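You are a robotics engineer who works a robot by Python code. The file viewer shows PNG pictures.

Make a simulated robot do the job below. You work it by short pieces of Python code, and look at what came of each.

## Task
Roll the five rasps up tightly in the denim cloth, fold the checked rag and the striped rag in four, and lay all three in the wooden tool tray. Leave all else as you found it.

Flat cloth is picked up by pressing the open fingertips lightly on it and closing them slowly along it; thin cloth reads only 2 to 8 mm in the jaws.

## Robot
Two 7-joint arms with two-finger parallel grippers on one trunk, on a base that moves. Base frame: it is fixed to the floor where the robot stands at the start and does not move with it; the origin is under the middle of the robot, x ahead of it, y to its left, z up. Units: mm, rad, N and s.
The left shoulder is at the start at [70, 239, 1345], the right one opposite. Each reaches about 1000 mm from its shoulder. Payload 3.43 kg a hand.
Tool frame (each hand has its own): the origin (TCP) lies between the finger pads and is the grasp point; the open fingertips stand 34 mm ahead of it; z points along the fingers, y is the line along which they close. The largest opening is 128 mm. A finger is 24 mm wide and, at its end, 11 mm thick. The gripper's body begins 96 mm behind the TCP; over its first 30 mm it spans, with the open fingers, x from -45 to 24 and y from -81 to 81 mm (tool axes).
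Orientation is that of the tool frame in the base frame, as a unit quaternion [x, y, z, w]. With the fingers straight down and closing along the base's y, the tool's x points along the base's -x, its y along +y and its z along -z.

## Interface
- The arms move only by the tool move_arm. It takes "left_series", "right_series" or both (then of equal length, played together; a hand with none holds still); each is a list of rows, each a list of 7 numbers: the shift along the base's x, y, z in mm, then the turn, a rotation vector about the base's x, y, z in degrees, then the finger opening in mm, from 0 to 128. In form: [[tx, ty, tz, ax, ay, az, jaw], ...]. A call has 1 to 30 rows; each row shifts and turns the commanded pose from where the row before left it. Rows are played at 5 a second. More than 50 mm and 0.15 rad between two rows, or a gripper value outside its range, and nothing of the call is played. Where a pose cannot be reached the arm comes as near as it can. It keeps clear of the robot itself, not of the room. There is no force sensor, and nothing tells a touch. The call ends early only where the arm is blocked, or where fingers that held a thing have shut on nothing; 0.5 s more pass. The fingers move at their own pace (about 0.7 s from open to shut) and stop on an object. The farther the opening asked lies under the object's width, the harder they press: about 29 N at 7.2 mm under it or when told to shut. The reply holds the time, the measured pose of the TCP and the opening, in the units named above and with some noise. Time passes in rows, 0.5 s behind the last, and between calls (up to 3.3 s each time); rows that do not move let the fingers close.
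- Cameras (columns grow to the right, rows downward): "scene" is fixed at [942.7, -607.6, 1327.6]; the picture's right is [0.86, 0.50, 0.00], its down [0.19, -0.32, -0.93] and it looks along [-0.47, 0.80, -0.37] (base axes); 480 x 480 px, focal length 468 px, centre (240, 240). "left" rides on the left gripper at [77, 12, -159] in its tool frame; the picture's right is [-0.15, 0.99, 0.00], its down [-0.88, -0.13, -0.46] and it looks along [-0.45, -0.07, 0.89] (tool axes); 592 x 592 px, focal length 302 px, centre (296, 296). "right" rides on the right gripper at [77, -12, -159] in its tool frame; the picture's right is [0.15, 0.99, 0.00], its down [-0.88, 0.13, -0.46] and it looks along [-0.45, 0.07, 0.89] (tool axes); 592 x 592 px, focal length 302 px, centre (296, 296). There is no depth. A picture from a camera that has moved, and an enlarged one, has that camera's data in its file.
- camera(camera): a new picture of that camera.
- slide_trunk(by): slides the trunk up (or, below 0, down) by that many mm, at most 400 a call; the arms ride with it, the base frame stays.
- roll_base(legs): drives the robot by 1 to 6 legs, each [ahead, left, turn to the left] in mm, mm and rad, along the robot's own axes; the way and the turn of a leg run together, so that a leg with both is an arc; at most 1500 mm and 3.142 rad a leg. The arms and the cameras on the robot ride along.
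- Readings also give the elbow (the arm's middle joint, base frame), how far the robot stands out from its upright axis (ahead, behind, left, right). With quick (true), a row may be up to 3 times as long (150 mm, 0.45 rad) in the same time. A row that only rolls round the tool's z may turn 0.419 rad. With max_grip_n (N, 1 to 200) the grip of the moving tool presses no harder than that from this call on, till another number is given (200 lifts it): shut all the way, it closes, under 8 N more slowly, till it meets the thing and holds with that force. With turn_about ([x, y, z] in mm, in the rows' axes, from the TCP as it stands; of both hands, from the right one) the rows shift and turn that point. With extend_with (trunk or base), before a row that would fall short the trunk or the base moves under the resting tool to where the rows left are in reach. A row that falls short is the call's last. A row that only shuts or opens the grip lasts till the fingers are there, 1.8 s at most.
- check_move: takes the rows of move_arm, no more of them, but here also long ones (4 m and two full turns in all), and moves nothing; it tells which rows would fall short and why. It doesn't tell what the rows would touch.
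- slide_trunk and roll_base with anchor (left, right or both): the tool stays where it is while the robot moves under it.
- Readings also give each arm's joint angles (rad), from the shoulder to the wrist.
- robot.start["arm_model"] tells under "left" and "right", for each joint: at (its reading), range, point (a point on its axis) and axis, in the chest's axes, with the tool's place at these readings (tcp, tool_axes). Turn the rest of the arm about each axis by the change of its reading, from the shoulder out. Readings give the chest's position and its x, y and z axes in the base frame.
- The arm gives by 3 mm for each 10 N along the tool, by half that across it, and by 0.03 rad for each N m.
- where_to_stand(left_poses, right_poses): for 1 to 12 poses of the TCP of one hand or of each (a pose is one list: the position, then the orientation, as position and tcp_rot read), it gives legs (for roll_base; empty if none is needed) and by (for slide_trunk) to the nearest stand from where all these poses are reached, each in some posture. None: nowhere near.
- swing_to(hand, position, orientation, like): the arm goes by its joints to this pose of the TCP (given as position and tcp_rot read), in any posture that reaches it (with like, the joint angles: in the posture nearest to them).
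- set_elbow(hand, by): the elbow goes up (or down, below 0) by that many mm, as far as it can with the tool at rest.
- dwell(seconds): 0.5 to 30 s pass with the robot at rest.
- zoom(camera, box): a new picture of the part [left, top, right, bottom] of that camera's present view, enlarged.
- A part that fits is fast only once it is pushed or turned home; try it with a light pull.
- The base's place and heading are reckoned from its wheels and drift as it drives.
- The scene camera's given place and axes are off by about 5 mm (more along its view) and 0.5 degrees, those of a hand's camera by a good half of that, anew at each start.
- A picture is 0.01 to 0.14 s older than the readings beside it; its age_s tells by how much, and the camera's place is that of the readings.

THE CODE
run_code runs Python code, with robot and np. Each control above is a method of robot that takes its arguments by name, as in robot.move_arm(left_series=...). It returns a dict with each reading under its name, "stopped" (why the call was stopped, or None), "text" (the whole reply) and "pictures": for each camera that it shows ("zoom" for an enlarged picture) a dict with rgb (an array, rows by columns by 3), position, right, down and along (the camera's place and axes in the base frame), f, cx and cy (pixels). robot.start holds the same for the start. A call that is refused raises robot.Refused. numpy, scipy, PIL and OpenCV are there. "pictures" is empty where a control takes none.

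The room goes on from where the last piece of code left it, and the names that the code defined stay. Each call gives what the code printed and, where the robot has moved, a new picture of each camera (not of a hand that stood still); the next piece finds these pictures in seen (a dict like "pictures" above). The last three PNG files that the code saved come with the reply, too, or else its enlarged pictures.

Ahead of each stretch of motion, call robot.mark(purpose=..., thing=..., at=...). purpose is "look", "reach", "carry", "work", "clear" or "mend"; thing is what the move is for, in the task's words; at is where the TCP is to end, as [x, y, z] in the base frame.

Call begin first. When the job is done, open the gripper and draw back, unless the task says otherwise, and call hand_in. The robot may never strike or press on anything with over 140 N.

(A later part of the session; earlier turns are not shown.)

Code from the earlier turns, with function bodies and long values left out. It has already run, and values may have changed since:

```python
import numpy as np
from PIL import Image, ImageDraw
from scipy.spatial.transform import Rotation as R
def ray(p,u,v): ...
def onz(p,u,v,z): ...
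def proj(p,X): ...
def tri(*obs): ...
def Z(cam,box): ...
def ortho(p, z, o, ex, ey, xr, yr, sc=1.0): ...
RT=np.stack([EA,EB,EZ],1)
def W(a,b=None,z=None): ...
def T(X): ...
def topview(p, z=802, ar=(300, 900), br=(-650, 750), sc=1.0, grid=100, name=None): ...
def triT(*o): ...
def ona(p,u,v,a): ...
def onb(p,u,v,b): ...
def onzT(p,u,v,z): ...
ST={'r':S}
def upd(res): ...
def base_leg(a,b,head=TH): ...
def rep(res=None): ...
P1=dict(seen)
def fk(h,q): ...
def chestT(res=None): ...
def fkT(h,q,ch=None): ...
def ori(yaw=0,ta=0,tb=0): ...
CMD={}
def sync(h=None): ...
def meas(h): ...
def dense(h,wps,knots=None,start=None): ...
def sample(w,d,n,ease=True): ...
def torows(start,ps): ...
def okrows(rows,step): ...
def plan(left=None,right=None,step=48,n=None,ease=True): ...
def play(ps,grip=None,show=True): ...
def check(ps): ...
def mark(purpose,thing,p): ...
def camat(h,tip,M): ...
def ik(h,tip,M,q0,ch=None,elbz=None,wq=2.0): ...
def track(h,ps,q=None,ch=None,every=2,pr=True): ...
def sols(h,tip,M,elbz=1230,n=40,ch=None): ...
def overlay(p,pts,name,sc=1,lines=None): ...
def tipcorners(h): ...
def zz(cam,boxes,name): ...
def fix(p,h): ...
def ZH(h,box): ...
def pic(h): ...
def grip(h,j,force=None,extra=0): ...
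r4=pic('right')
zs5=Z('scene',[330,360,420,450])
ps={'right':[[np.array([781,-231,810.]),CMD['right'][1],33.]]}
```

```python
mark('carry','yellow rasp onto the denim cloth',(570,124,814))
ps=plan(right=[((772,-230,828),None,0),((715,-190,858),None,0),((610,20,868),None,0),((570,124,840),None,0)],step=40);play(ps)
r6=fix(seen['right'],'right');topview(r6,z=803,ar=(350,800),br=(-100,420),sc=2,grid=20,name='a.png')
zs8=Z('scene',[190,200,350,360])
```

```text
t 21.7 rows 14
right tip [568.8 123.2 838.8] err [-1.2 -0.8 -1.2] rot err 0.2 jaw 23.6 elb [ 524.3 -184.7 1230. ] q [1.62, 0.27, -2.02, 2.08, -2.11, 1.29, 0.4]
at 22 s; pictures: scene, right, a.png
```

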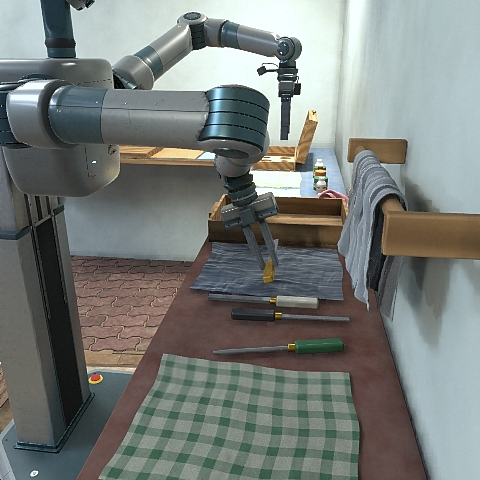

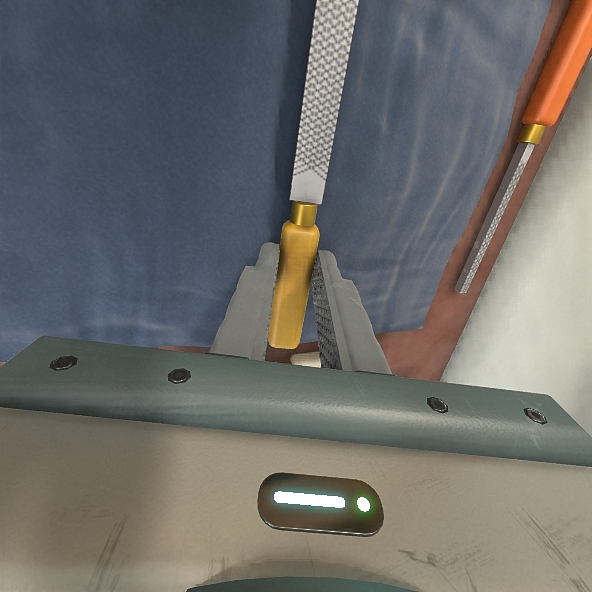

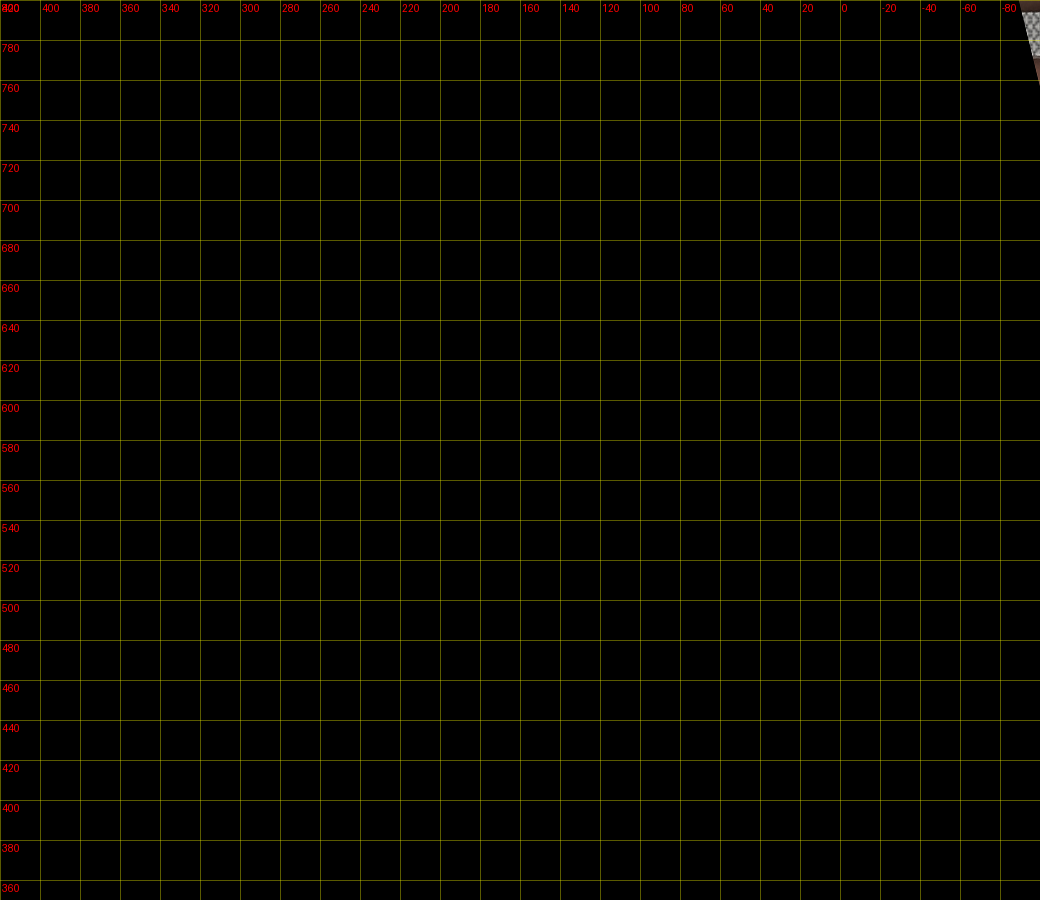

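```python
r6=pic('right');topview(r6,z=803,ar=(350,800),br=(-100,420),sc=2,grid=20,name='a.png')
topview(fix(P1['right'],'right'),z=803,ar=(350,800),br=(-100,420),sc=2,grid=20,name='b.png')
r7=ZH('right',[220,180,380,360]);Image.fromarray(r7['rgb']).save('c.png')
```

```text
at 22 s; pictures: a.png, b.png, c.png
```

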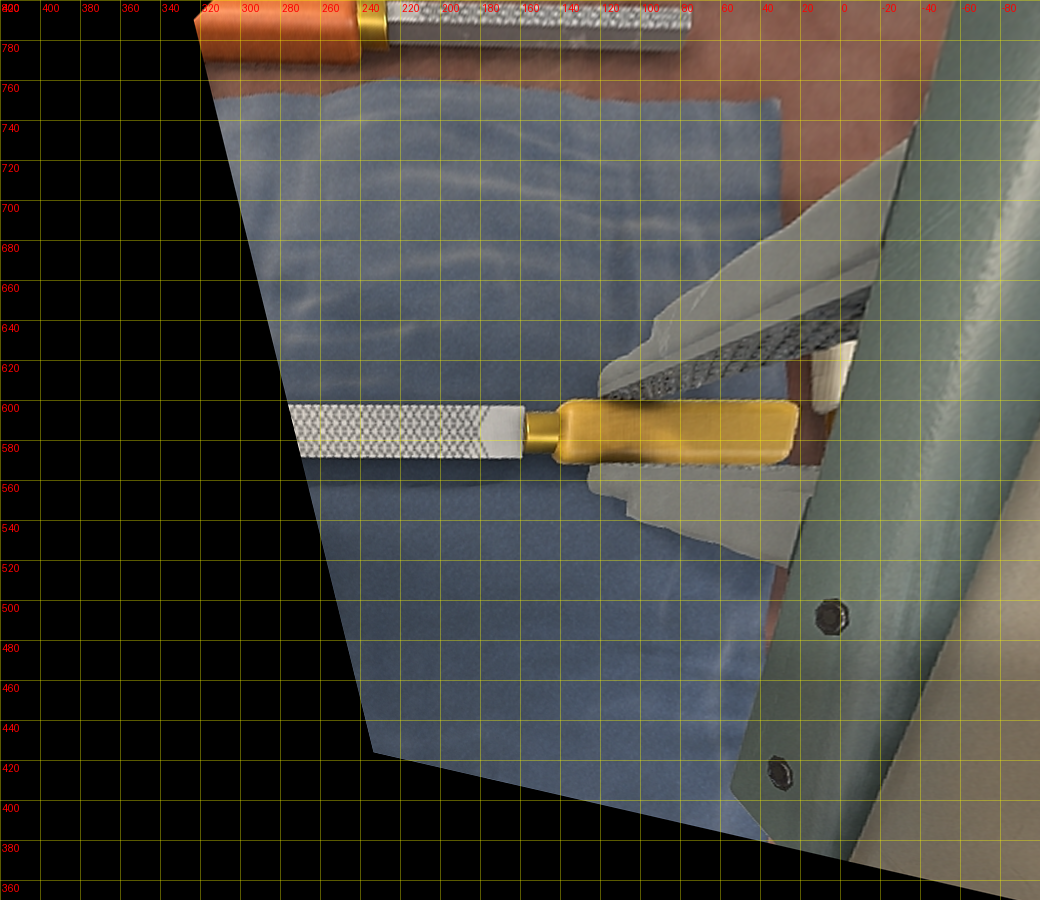

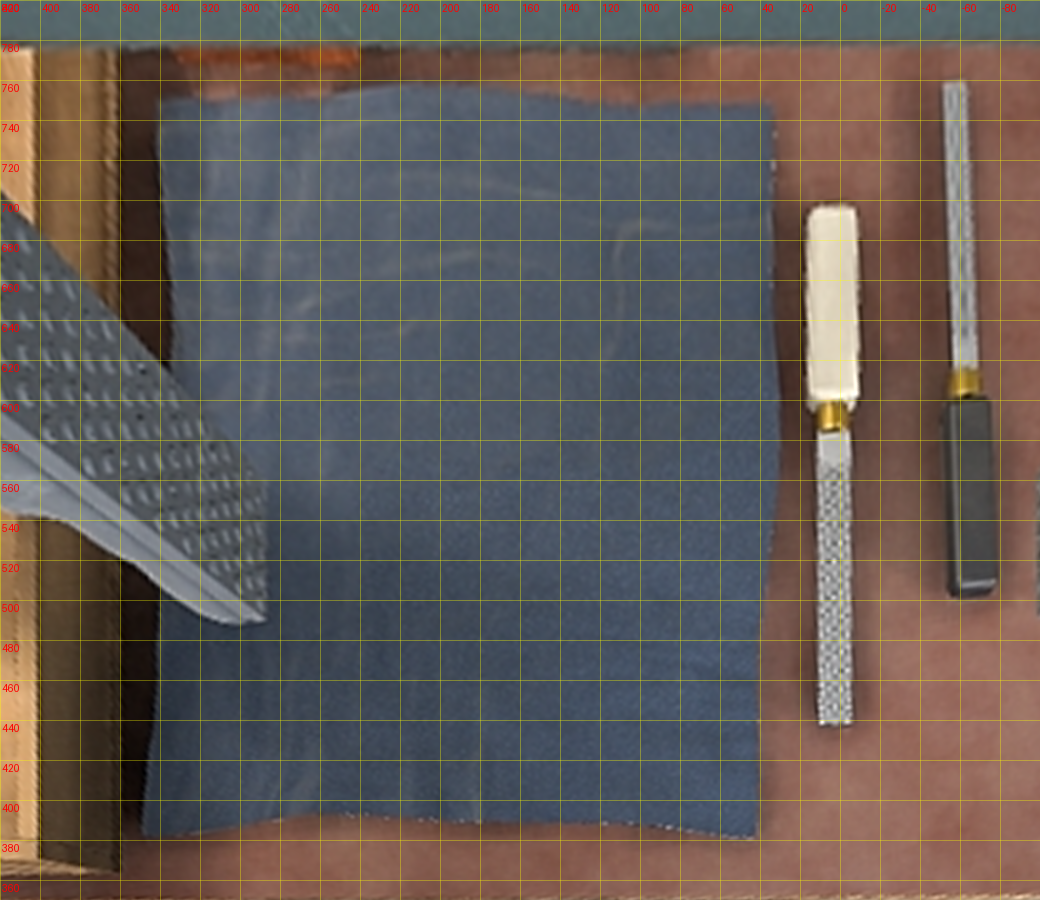

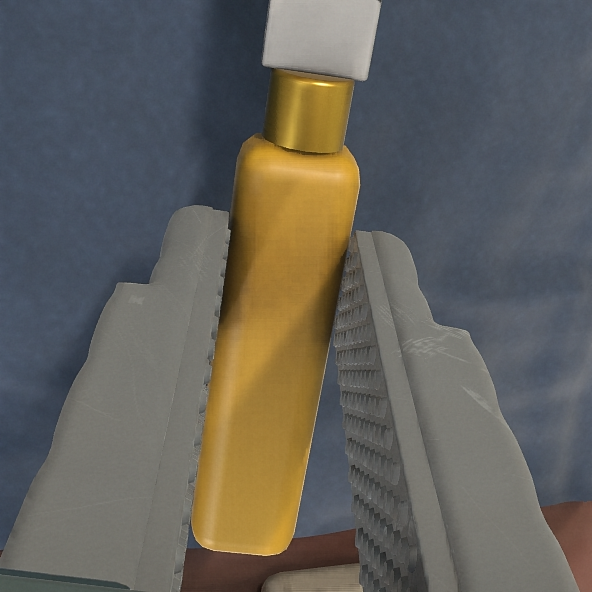

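```python
play(plan(right=[((571,126.5,822),ori(-90,5),0),((571,126.5,813.5),ori(-90,2),0)],step=14))
mark('clear','yellow rasp',(571,126,850))
grip('right',36,force=200)
mark('reach','white rasp',(625,4,807))
play(plan(right=[((571,124,842),ori(-88,1),38),((600,60,862),ori(-45,0),38),((626,4.5,842),ori(0,0),38)]))
r8=pic('right');topview(r8,z=812,ar=(420,780),br=(-120,320),sc=2.2,grid=20,name='a.png')
```

```text
t 23.7 rows 4
right tip [570.3 125.4 813.5] err [-0.7 -1.1  0. ] rot err 0.3 jaw 23.6 elb [ 524.1 -187.8 1216. ] q [1.59, 0.28, -1.97, 1.83, -1.7, 1.18, 0.02]
t 24.7 rows 1
right tip [570.2 126.1 812.2] err [-0.8 -0.4 -1.3] rot err 0.2 jaw 35.3 elb [ 523.5 -186.5 1214.9] q [1.59, 0.27, -1.98, 1.83, -1.7, 1.18, 0.02]
t 28.1 rows 13
right tip [625.3   3.4 840.4] err [-0.7 -1.1 -1.6] rot err 0.1 jaw 38.4 elb [ 490.9 -285.6 1236. ] q [1.64, 0.52, -1.97, 1.77, -1.59, 1.19, -1.89]
at 28 s; pictures: scene, right, a.png
```

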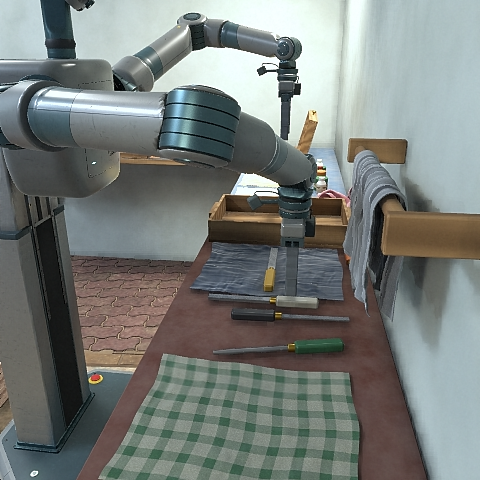

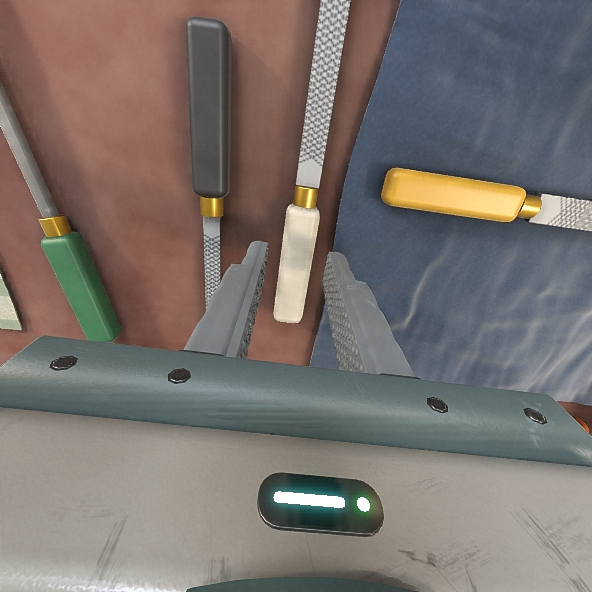

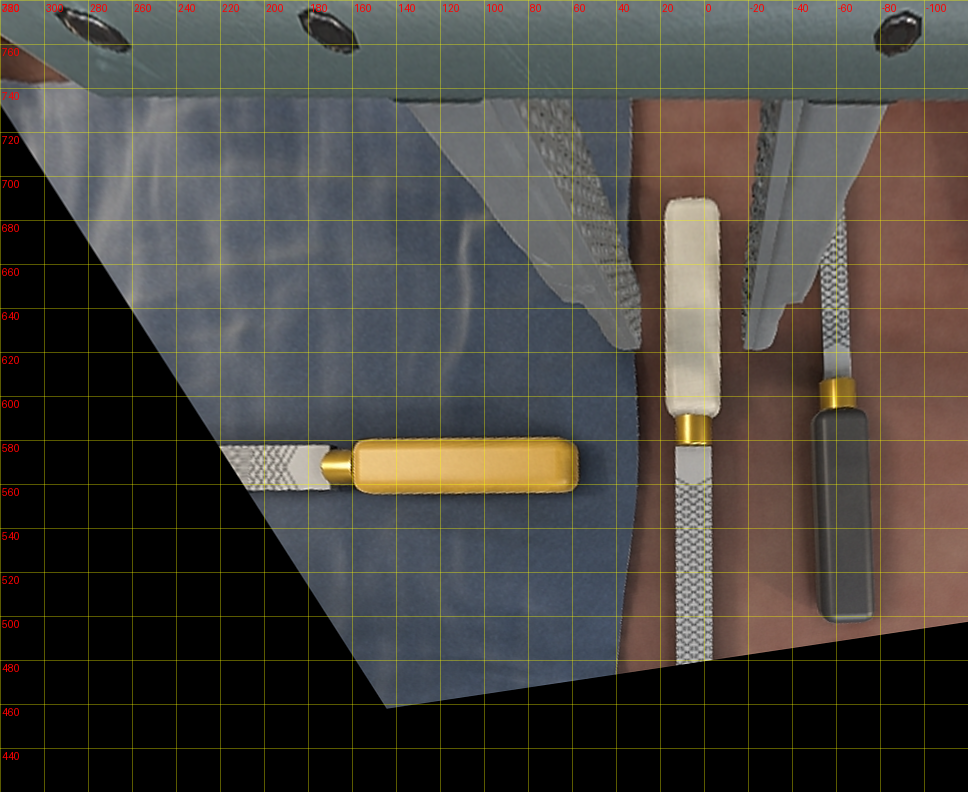

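```python
play(plan(right=[((622,6.5,809),ori(0.3,0),35)],step=16))
```

```text
t 29.1 rows 3
right tip [621.5   5.4 808. ] err [-0.5 -1.1 -1. ] rot err 0.3 jaw 35.3 elb [ 493.3 -280.  1216. ] q [1.58, 0.5, -1.99, 1.75, -1.64, 1.16, -1.88]
at 29 s; pictures: scene, right
```

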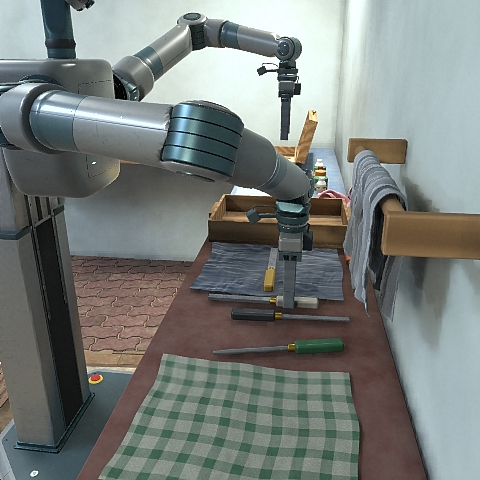

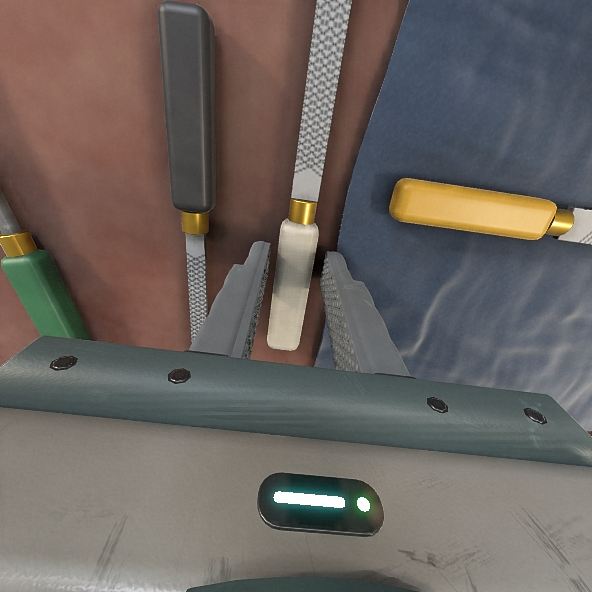

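```python
grip('right',0,force=18)
mark('carry','white rasp onto the denim cloth',(531,127,812))
play(plan(right=[((620,8,838),ori(-2,0),0),((580,70,862),ori(-48,0),0),((532,126,848),ori(-90,0),0),((531,127,826),ori(-90,0),0)]))
r9=pic('right');topview(r9,z=818,ar=(460,660),br=(0,320),sc=3,grid=20,name='a.png')
```

```text
t 29.8 rows 1
right tip [621.6   5.8 807.9] err [-0.4 -0.7 -1.1] rot err 0.3 jaw 23.6 elb [ 493.6 -279.1 1216. ] q [1.58, 0.5, -1.99, 1.75, -1.64, 1.16, -1.88]
t 33.9 rows 14
right tip [531.  125.7 825.2] err [ 0.  -1.3 -0.8] rot err 0.2 jaw 23.6 elb [ 523.5 -191.9 1218. ] q [1.59, 0.29, -1.95, 1.93, -1.69, 1.22, 0.09]
at 34 s; pictures: scene, right, a.png
```

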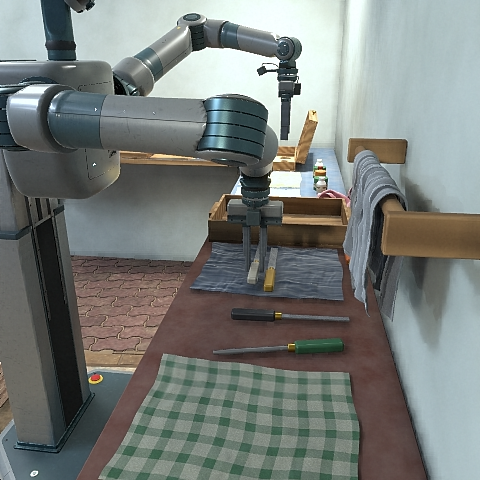

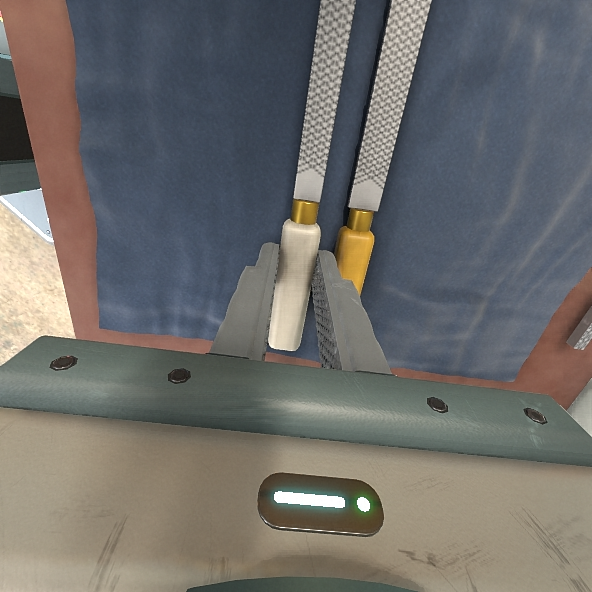

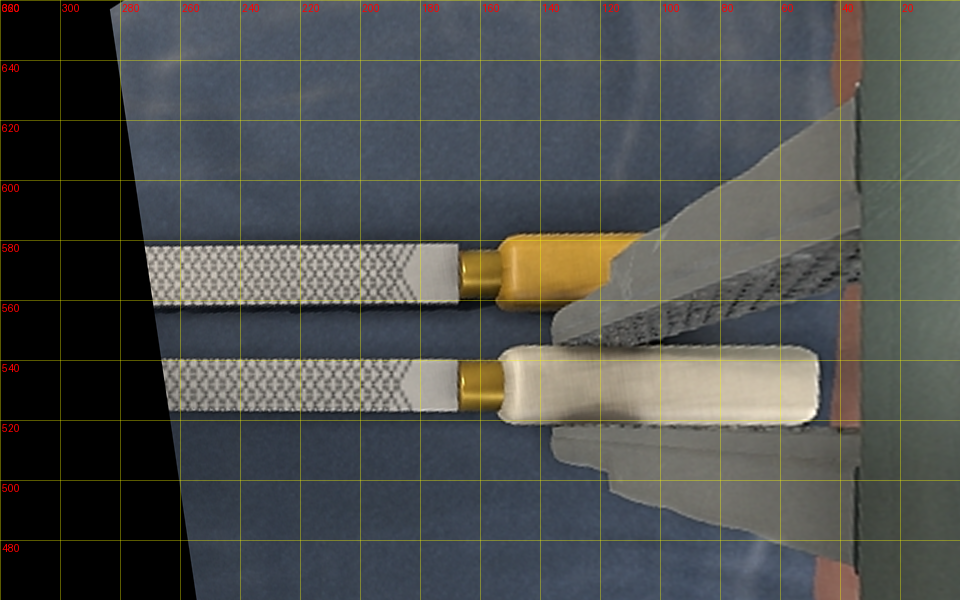

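```python
play(plan(right=[((531,127,812.5),None,0)],step=8))
mark('clear','white rasp',(531,127,850))
grip('right',29,force=200)
mark('reach','black rasp',(564,-62,808))
play(plan(right=[((531,126,840),ori(-89,0),29),((545,40,862),ori(-45,0),34),((565,-61,842),ori(2,0),38)]))
r10=pic('right');topview(r10,z=812,ar=(420,780),br=(-240,200),sc=2.2,grid=20,name='a.png')
```

```text
t 34.6 rows 2
right tip [531.4 125.9 811.8] err [ 0.4 -1.1 -0.7] rot err 0.2 jaw 23.6 elb [ 522.9 -190.6 1209. ] q [1.57, 0.28, -1.96, 1.92, -1.71, 1.2, 0.1]
t 35.4 rows 1
right tip [530.9 125.5 811.1] err [-0.1 -1.5 -1.4] rot err 0.2 jaw 29.6 elb [ 522.9 -190.6 1208. ] q [1.57, 0.28, -1.96, 1.92, -1.71, 1.21, 0.09]
t 38.8 rows 14
right tip [565.2 -62.6 840.8] err [ 0.2 -1.6 -1.2] rot err 0.4 jaw 38.4 elb [ 449.9 -353.  1249. ] q [1.7, 0.7, -2.06, 2.0, -1.65, 1.16, -1.87]
at 39 s; pictures: scene, right, a.png
```

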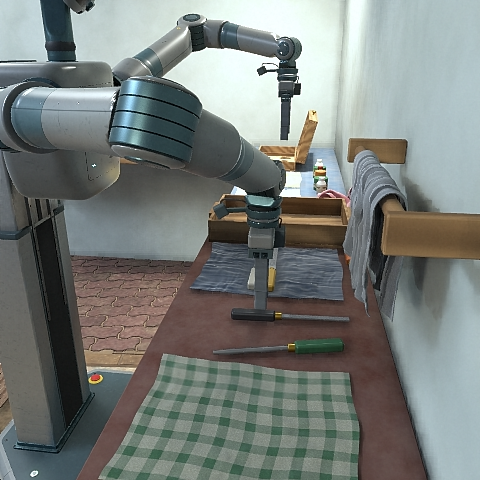

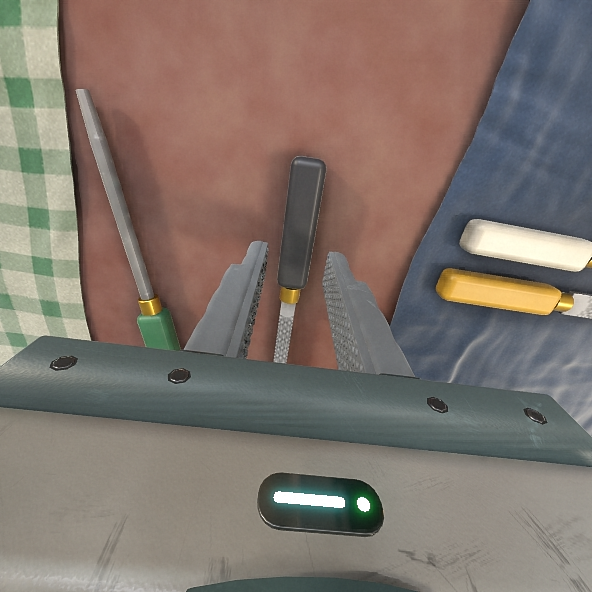

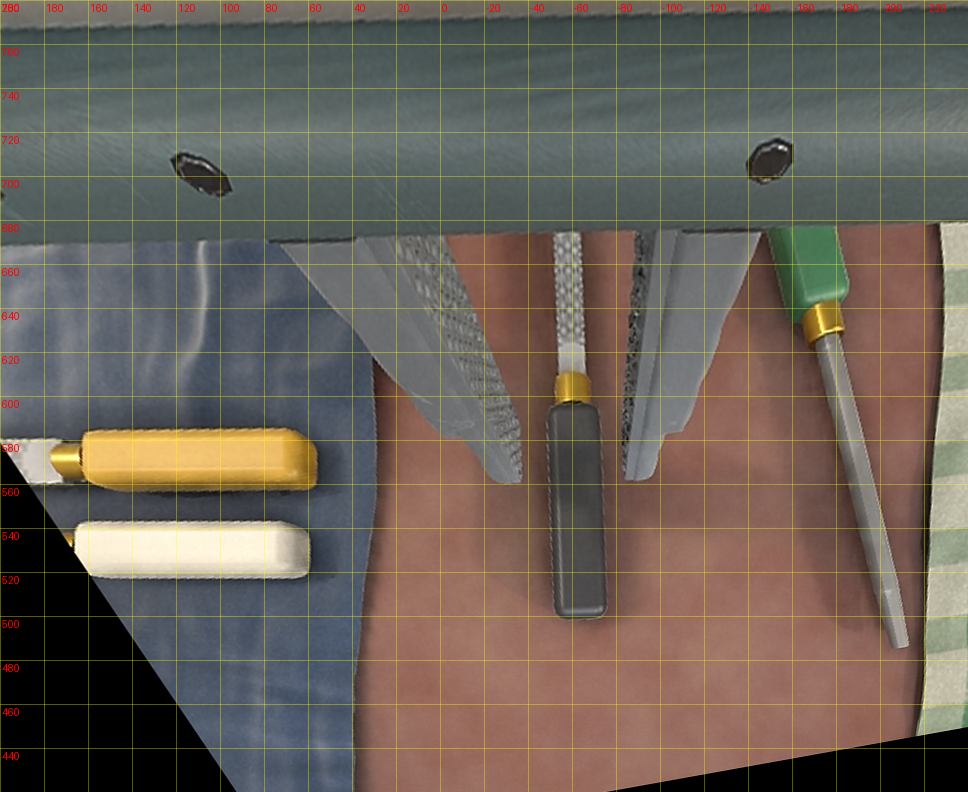

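```python
play(plan(right=[((566,-59.5,809),ori(2,0),35)],step=16))
```

```text
t 40.0 rows 3
right tip [566.  -60.5 807.7] err [ 0.  -1.  -1.3] rot err 0.5 jaw 35.3 elb [ 457.4 -345.3 1231. ] q [1.63, 0.67, -2.08, 1.96, -1.72, 1.12, -1.85]
at 40 s; pictures: scene, right
```

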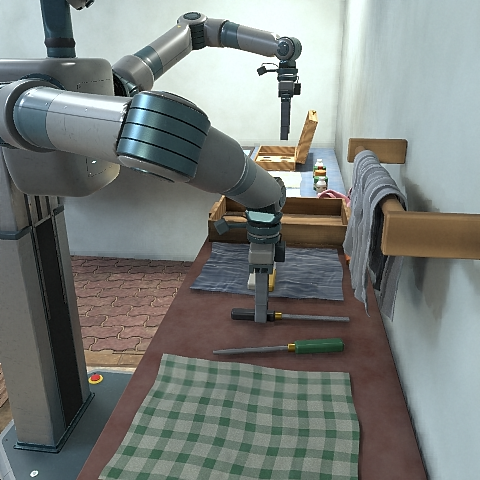

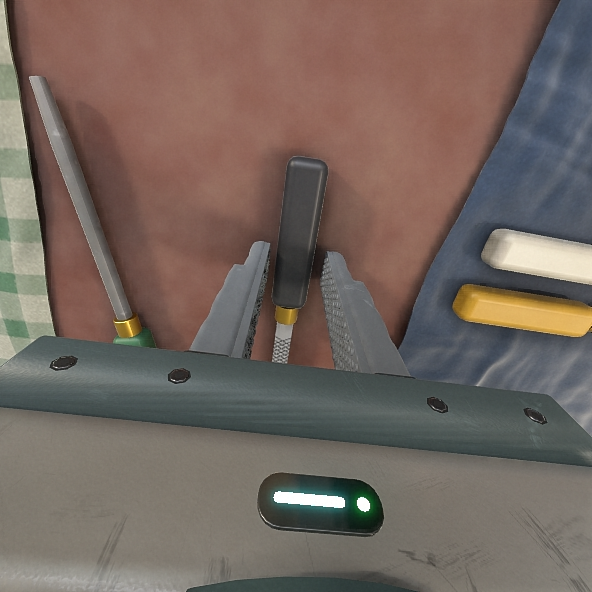

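```python
grip('right',0,force=18)
mark('carry','black rasp onto the denim cloth',(531,246,826))
play(plan(right=[((565,-56,842),ori(0,0),0),((548,100,872),ori(-48,0),0),((532,240,862),ori(-89,0),0),((531,246,840),ori(-90,0),0)]))
r11=pic('right');topview(r11,z=820,ar=(460,660),br=(20,360),sc=3,grid=20,name='a.png');zs9=Z('scene',[220,230,300,310])
```

```text
t 40.9 rows 1
right tip [566.3 -60.7 808. ] err [ 0.3 -1.2 -1. ] rot err 0.0 jaw 23.6 elb [ 456.5 -344.9 1231. ] q [1.63, 0.68, -2.08, 1.97, -1.72, 1.12, -1.85]
t 44.2 rows 14
right tip [531.5 245.  839.1] err [ 0.5 -1.  -0.9] rot err 0.3 jaw 23.6 elb [ 531.9  -75.2 1227. ] q [1.6, 0.02, -1.92, 1.7, -1.59, 1.22, 0.11]
at 44 s; pictures: scene, right, a.png
```

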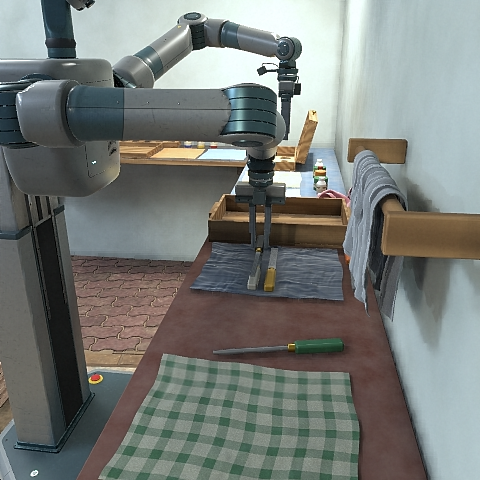

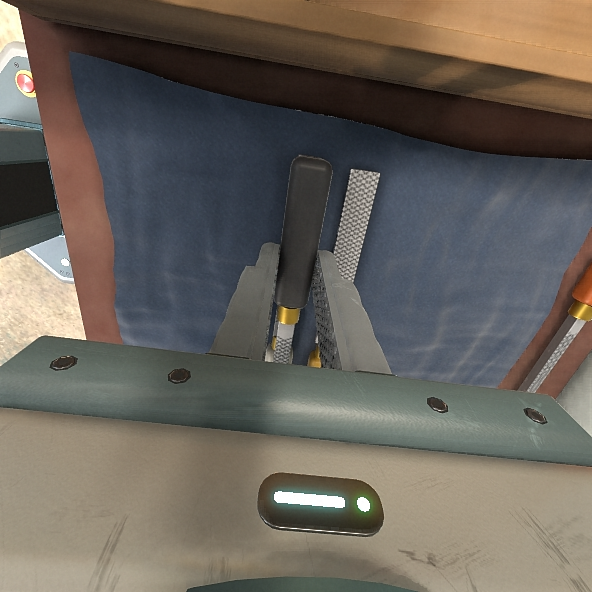

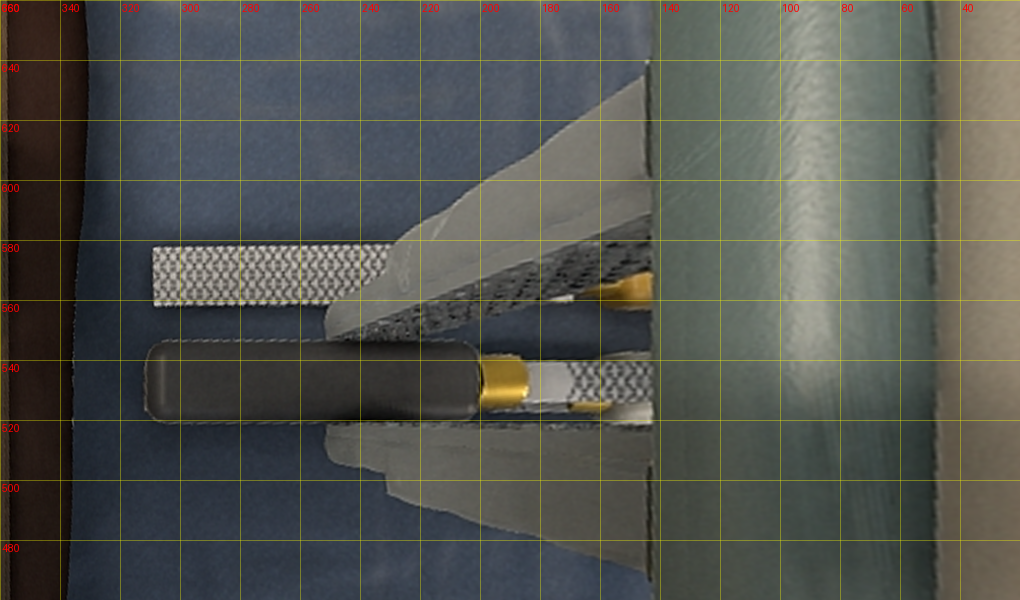

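```python
play(plan(right=[((531,246,824.5),None,0)],step=7))
mark('clear','black rasp',(531,246,860))
grip('right',31,force=200)
mark('reach','green rasp',(664,-166,811))
play(plan(right=[((531,244,858),ori(-89,0),31),((580,60,885),ori(-42,0),36),((660,-163,846),ori(13,0),38)]))
r12=pic('right');topview(r12,z=812,ar=(420,780),br=(-300,140),sc=2.2,grid=20,name='a.png');zs9=Z('scene',[220,230,300,310]);Image.fromarray(zs9['rgb']).save('b.png')
```

```text
t 45.3 rows 4
right tip [531.5 244.8 823.8] err [ 0.5 -1.2 -0.7] rot err 0.3 jaw 23.6 elb [ 531.8  -73.  1217. ] q [1.58, 0.01, -1.94, 1.69, -1.61, 1.21, 0.11]
t 45.9 rows 1
right tip [531.9 244.6 823.5] err [ 0.9 -1.4 -1. ] rot err 0.3 jaw 31.5 elb [ 531.8  -73.  1216. ] q [1.58, 0.01, -1.94, 1.68, -1.61, 1.21, 0.12]
t 50.2 rows 15
right tip [ 659.6 -163.6  844.6] err [-0.4 -0.6 -1.4] rot err 0.2 jaw 37.2 elb [ 427.7 -382.8 1237. ] q [1.66, 0.79, -2.0, 1.67, -1.54, 1.2, -2.5]
at 50 s; pictures: scene, right, a.png, b.png
```

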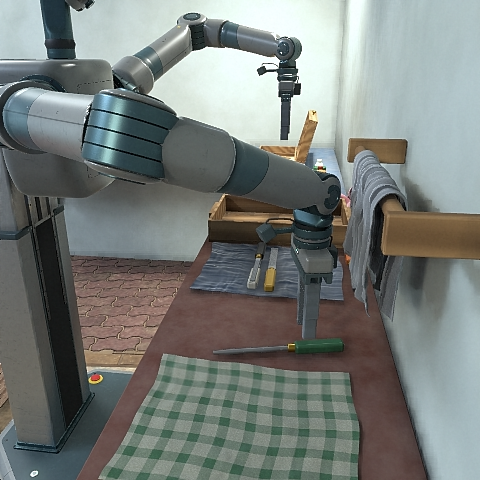

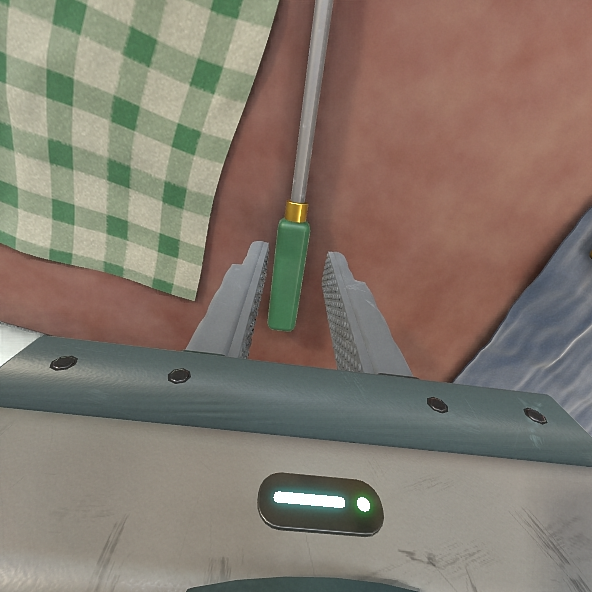

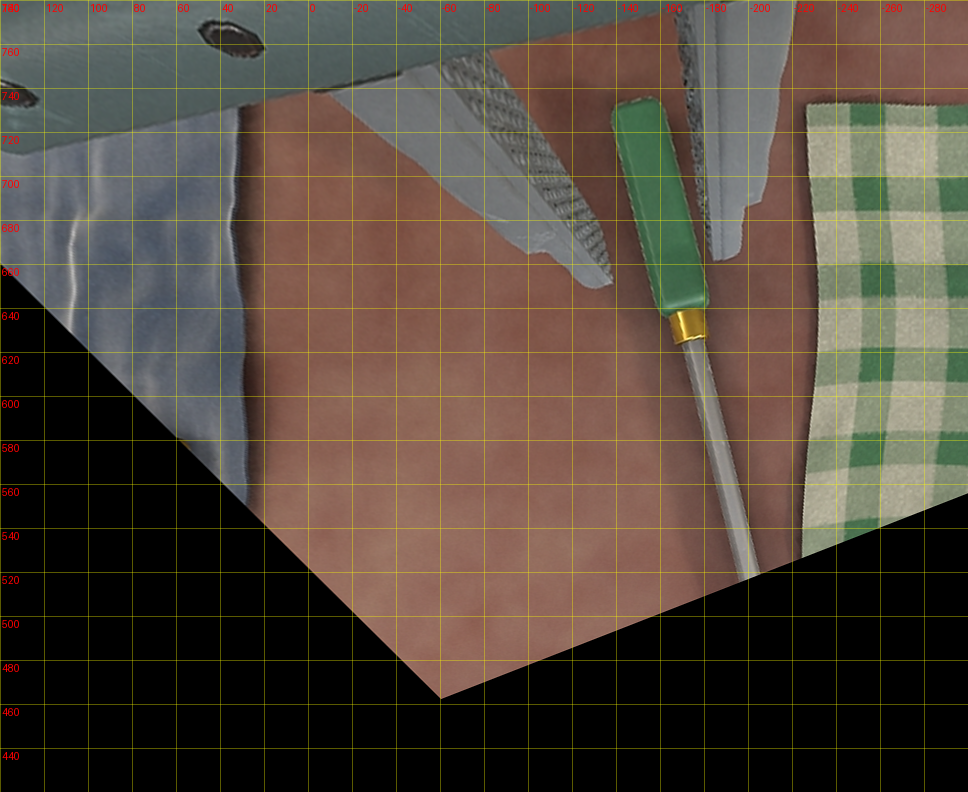

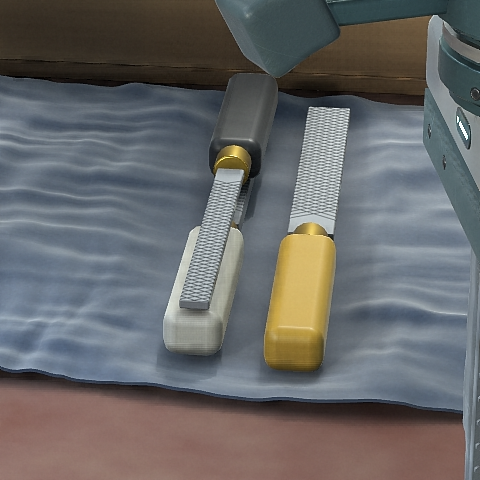

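```python
qL=np.array(ST['r']['left_joint angles']);q0=np.array([1.73,0.65,-1.68,2.05,1.42,-1.46,-0.17])
for tip,ta,ez in [((660,290,1000),15,1350),((660,290,1040),15,1350),((660,290,1040),15,1400),((660,330,1060),20,1400),((660,330,1060),30,1350),((660,300,1020),35,1300),((680,300,1000),40,1280)]:
    q,e,pts=ik('left',tip,ori(-90,ta),q0,elbz=ez,wq=0.01)
    tr=[fkT('left',qL+(q-qL)*t) for t in np.linspace(0,1,21)];P=np.array([x[0] for x in tr])
    print(tip,ta,round(e,1),np.round(q,2).tolist(),'end z',P[-1,2].round(),'min z',P[:,2].min().round(),'max a',P[:,0].max().round(),'max b',P[:,1].max().round())
```

```text
(660, 290, 1000) 15 0.0 [1.95, 0.58, -1.99, 1.92, 1.54, -1.2, -0.25] end z 1033.0 min z 925.0 max a 651.0 max b 734.0
(660, 290, 1040) 15 0.0 [1.94, 0.6, -1.87, 1.9, 1.58, -1.32, -0.29] end z 1073.0 min z 948.0 max a 651.0 max b 733.0
(660, 290, 1040) 15 0.0 [2.09, 0.54, -2.08, 1.9, 1.67, -1.15, -0.3] end z 1073.0 min z 946.0 max a 651.0 max b 730.0
(660, 330, 1060) 20 0.0 [2.13, 0.66, -2.08, 1.99, 1.58, -1.16, -0.29] end z 1092.0 min z 962.0 max a 648.0 max b 731.0
(660, 330, 1060) 30 0.0 [1.98, 0.74, -1.89, 2.14, 1.28, -1.28, -0.12] end z 1089.0 min z 962.0 max a 643.0 max b 734.0
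(660, 300, 1020) 35 0.0 [1.81, 0.69, -1.82, 2.2, 1.04, -1.36, 0.03] end z 1048.0 min z 928.0 max a 640.0 max b 738.0
(680, 300, 1000) 40 0.0 [1.76, 0.68, -1.86, 2.2, 0.87, -1.35, 0.08] end z 1026.0 min z 904.0 max a 658.0 max b 747.0
at 50 s; pictures: none, as the robot has not moved
```

```python
def pose(tip,M): return (W(np.array(tip,float)-34*M[:,2])).tolist(),R.from_matrix(RT@M).as_quat().tolist()
tip,M=(660,290,1000),ori(-90,15)
q,e,pts=ik('left',tip,M,q0,elbz=1280,wq=0.01)
p_,o_=pose(tip,M)
mark('reach','orange rasp',tip)
try:
    res=upd(robot.swing_to(hand='left',position=p_,orientation=o_,like=q.tolist()));print(res['text']);sync('left');rep()
except robot.Refused as ex: print('refused',ex)
```

```text
time: 57.5
left_position: [490.1, 518.1, 1032.8]
left_tcp_rot: [0.549, 0.826, 0.107, 0.073]
left_gripper_width: 128.1
left_joint angles: [1.71, 0.63, -1.653, 1.932, 1.422, -1.457, -0.26]
left_elbow: [193.0, 736.0, 1273.0]
right_position: [672.4, 101.5, 878.6]
right_tcp_rot: [-0.304, 0.953, 0.001, -0.001]
right_gripper_width: 37.2
right_joint angles: [1.655, 0.791, -1.997, 1.669, -1.545, 1.197, -2.499]
right_elbow: [542.0, -190.0, 1239.0]
trunk travel left (down, up): [-705.0, 235.0]
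robot x, y, heading: [-23.1, 136.8, 0.398]
stands out: [700.0, 300.0, 540.0, 610.0]
chest position: [-18.4, 140.2, 1224.7]
chest axes: [[0.9208, 0.3901, -0.0045], [-0.3901, 0.9208, 0.0005], [0.0043, 0.0013, 1.0]]
t 57.5 stopped None
left T [ 651.6  290.  1032.8] jaw 128.1 x [-0.0, 1.0, -0.0] z [0.26, -0.0, -0.97] elb [ 461.   605.3 1273. ] q [1.71, 0.63, -1.65, 1.93, 1.42, -1.46, -0.26]
right T [ 659.8 -164.7  878.6] jaw 37.2 x [-0.98, -0.22, 0.0] z [-0.0, 0.0, -1.0] elb [ 427.4 -383.7 1239. ] q [1.66, 0.79, -2.0, 1.67, -1.54, 1.2, -2.5]
base [ 31.2 135.2] 0.004 chest z 1224.7
at 57 s; pictures: scene, left
```

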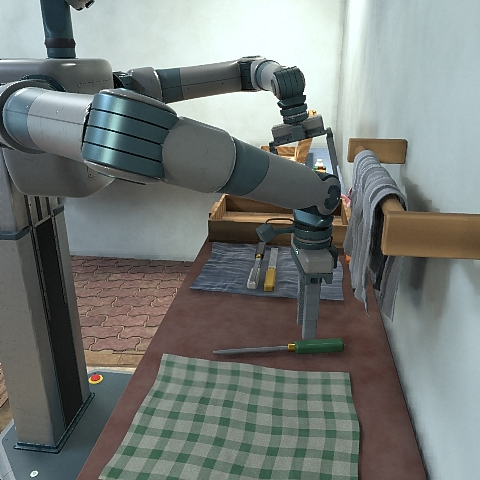

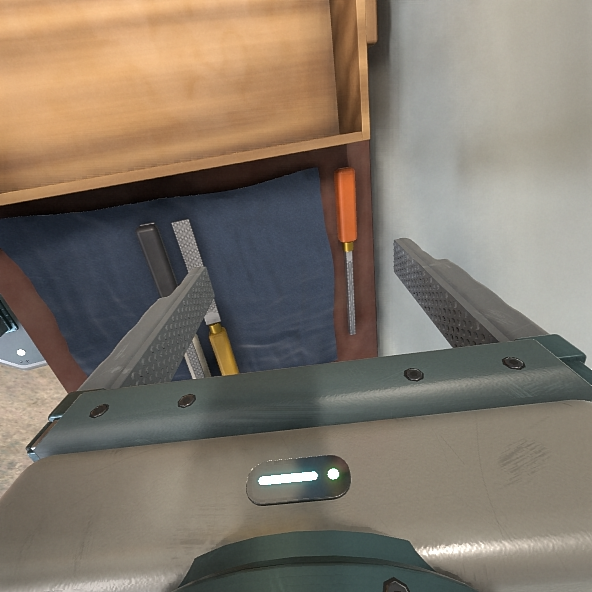

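```python
l1=pic('left');print([onzT(l1,u,v,811) for u,v in [(345,168),(348,246),(352,334)]])
mark('reach','orange rasp',(780,266,809))
ps=plan(left=[((725,274,915),ori(-90,16),44),((769,266,845),ori(-90,15),42)],step=40);play(ps)
l2=pic('left');topview(l2,z=811,ar=(680,860),br=(40,400),sc=3,grid=20,name='a.png')
```

```text
[array([777.2, 331.3, 811. ]), array([774. , 230.3, 811. ]), array([770.2,  82.3, 811. ])]
t 59.3 rows 7
left tip [768.5 266.2 845.2] err [-0.5  0.2  0.2] rot err 0.4 jaw 43.3 elb [ 497.9  532.6 1182. ] q [1.48, 0.44, -1.74, 1.47, 1.26, -1.23, -0.47]
at 59 s; pictures: scene, left, a.png
```

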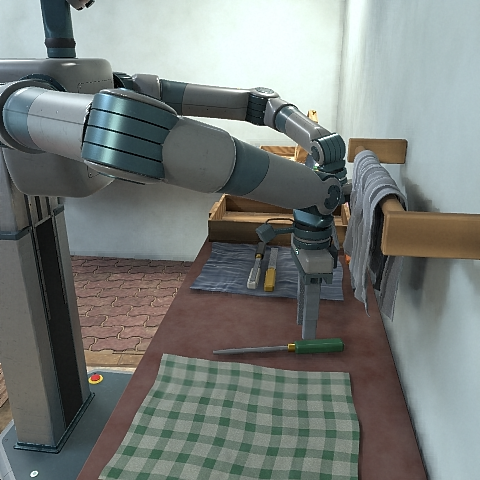

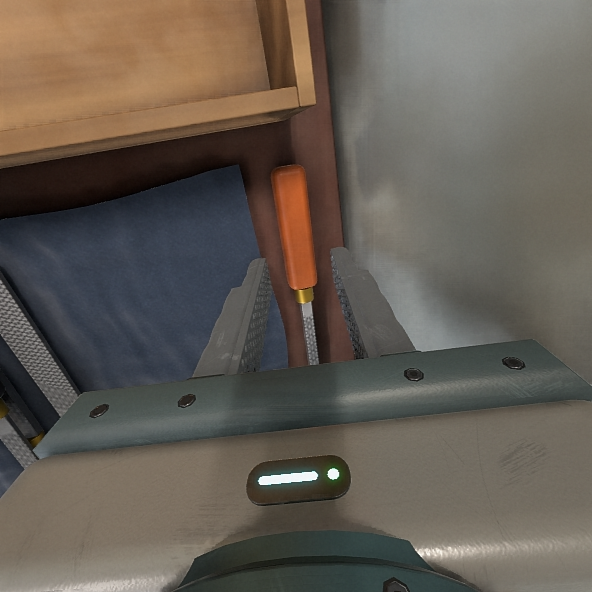

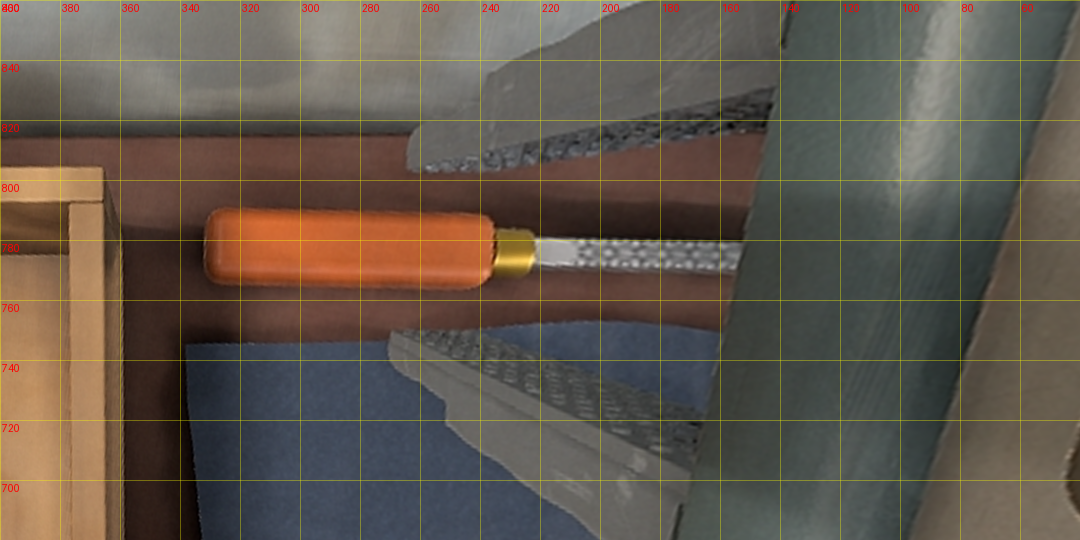

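```python
play(plan(left=[((777.3,266,811.5),ori(-90.9,14),35)],step=16))
```

```text
t 60.5 rows 4
left tip [777.  265.8 811.9] err [-0.3 -0.2  0.4] rot err 0.2 jaw 35.3 elb [ 499.6  521.  1162. ] q [1.43, 0.41, -1.74, 1.38, 1.26, -1.19, -0.53]
at 61 s; pictures: scene, left
```

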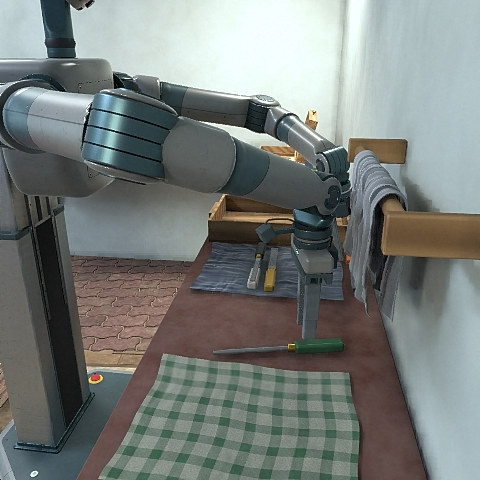

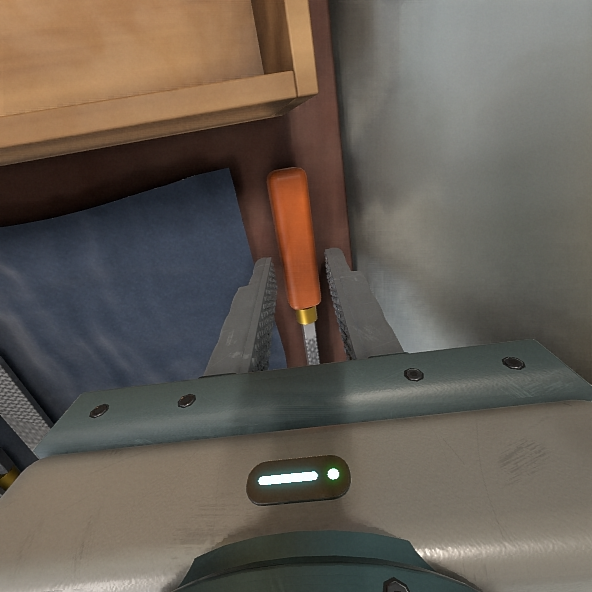

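```python
play({'left':[[np.array([777.3,266,808.5]),CMD['left'][1],31.]]},grip=18,show=False)
grip('left',0,force=18)
mark('carry','orange rasp onto the denim cloth',(569.5,245,826))
play(plan(left=[((768,264,836),ori(-90.9,14),0),((680,254,868),ori(-90,8),0),((578,246,858),ori(-90,1),0),((570,245,843),ori(-90,0),0)],
          right=[((661,-163,844),ori(13.2,0),38),((664,-163,836),ori(13.2,0),37),((667,-163,822),ori(13.2,0),35),((668.4,-163,812),ori(13.2,0),35)],step=40))
l3=pic('left');topview(l3,z=822,ar=(460,660),br=(20,360),sc=3,grid=20,name='a.png');zs9=Z('scene',[220,230,300,310]);Image.fromarray(zs9['rgb']).save('b.png')
```

```text
t 61.9 rows 1
left tip [776.7 265.8 809.6] err [-0.6 -0.2  1.1] rot err 0.3 jaw 25.5 elb [ 499.7  518.8 1160. ] q [1.42, 0.4, -1.74, 1.37, 1.26, -1.2, -0.54]
t 65.0 rows 9
left tip [569.2 244.8 843. ] err [-0.8 -0.2  0. ] rot err 0.3 jaw 23.6 elb [ 482.6  566.  1180. ] q [1.47, 0.52, -1.74, 1.93, 1.4, -1.4, -0.15]
right tip [ 667.8 -163.8  810. ] err [-0.6 -0.8 -2. ] rot err 0.3 jaw 34.6 elb [ 435.7 -374.2 1218. ] q [1.6, 0.76, -2.0, 1.61, -1.57, 1.16, -2.53]
at 65 s; pictures: scene, right, left, a.png, b.png
```

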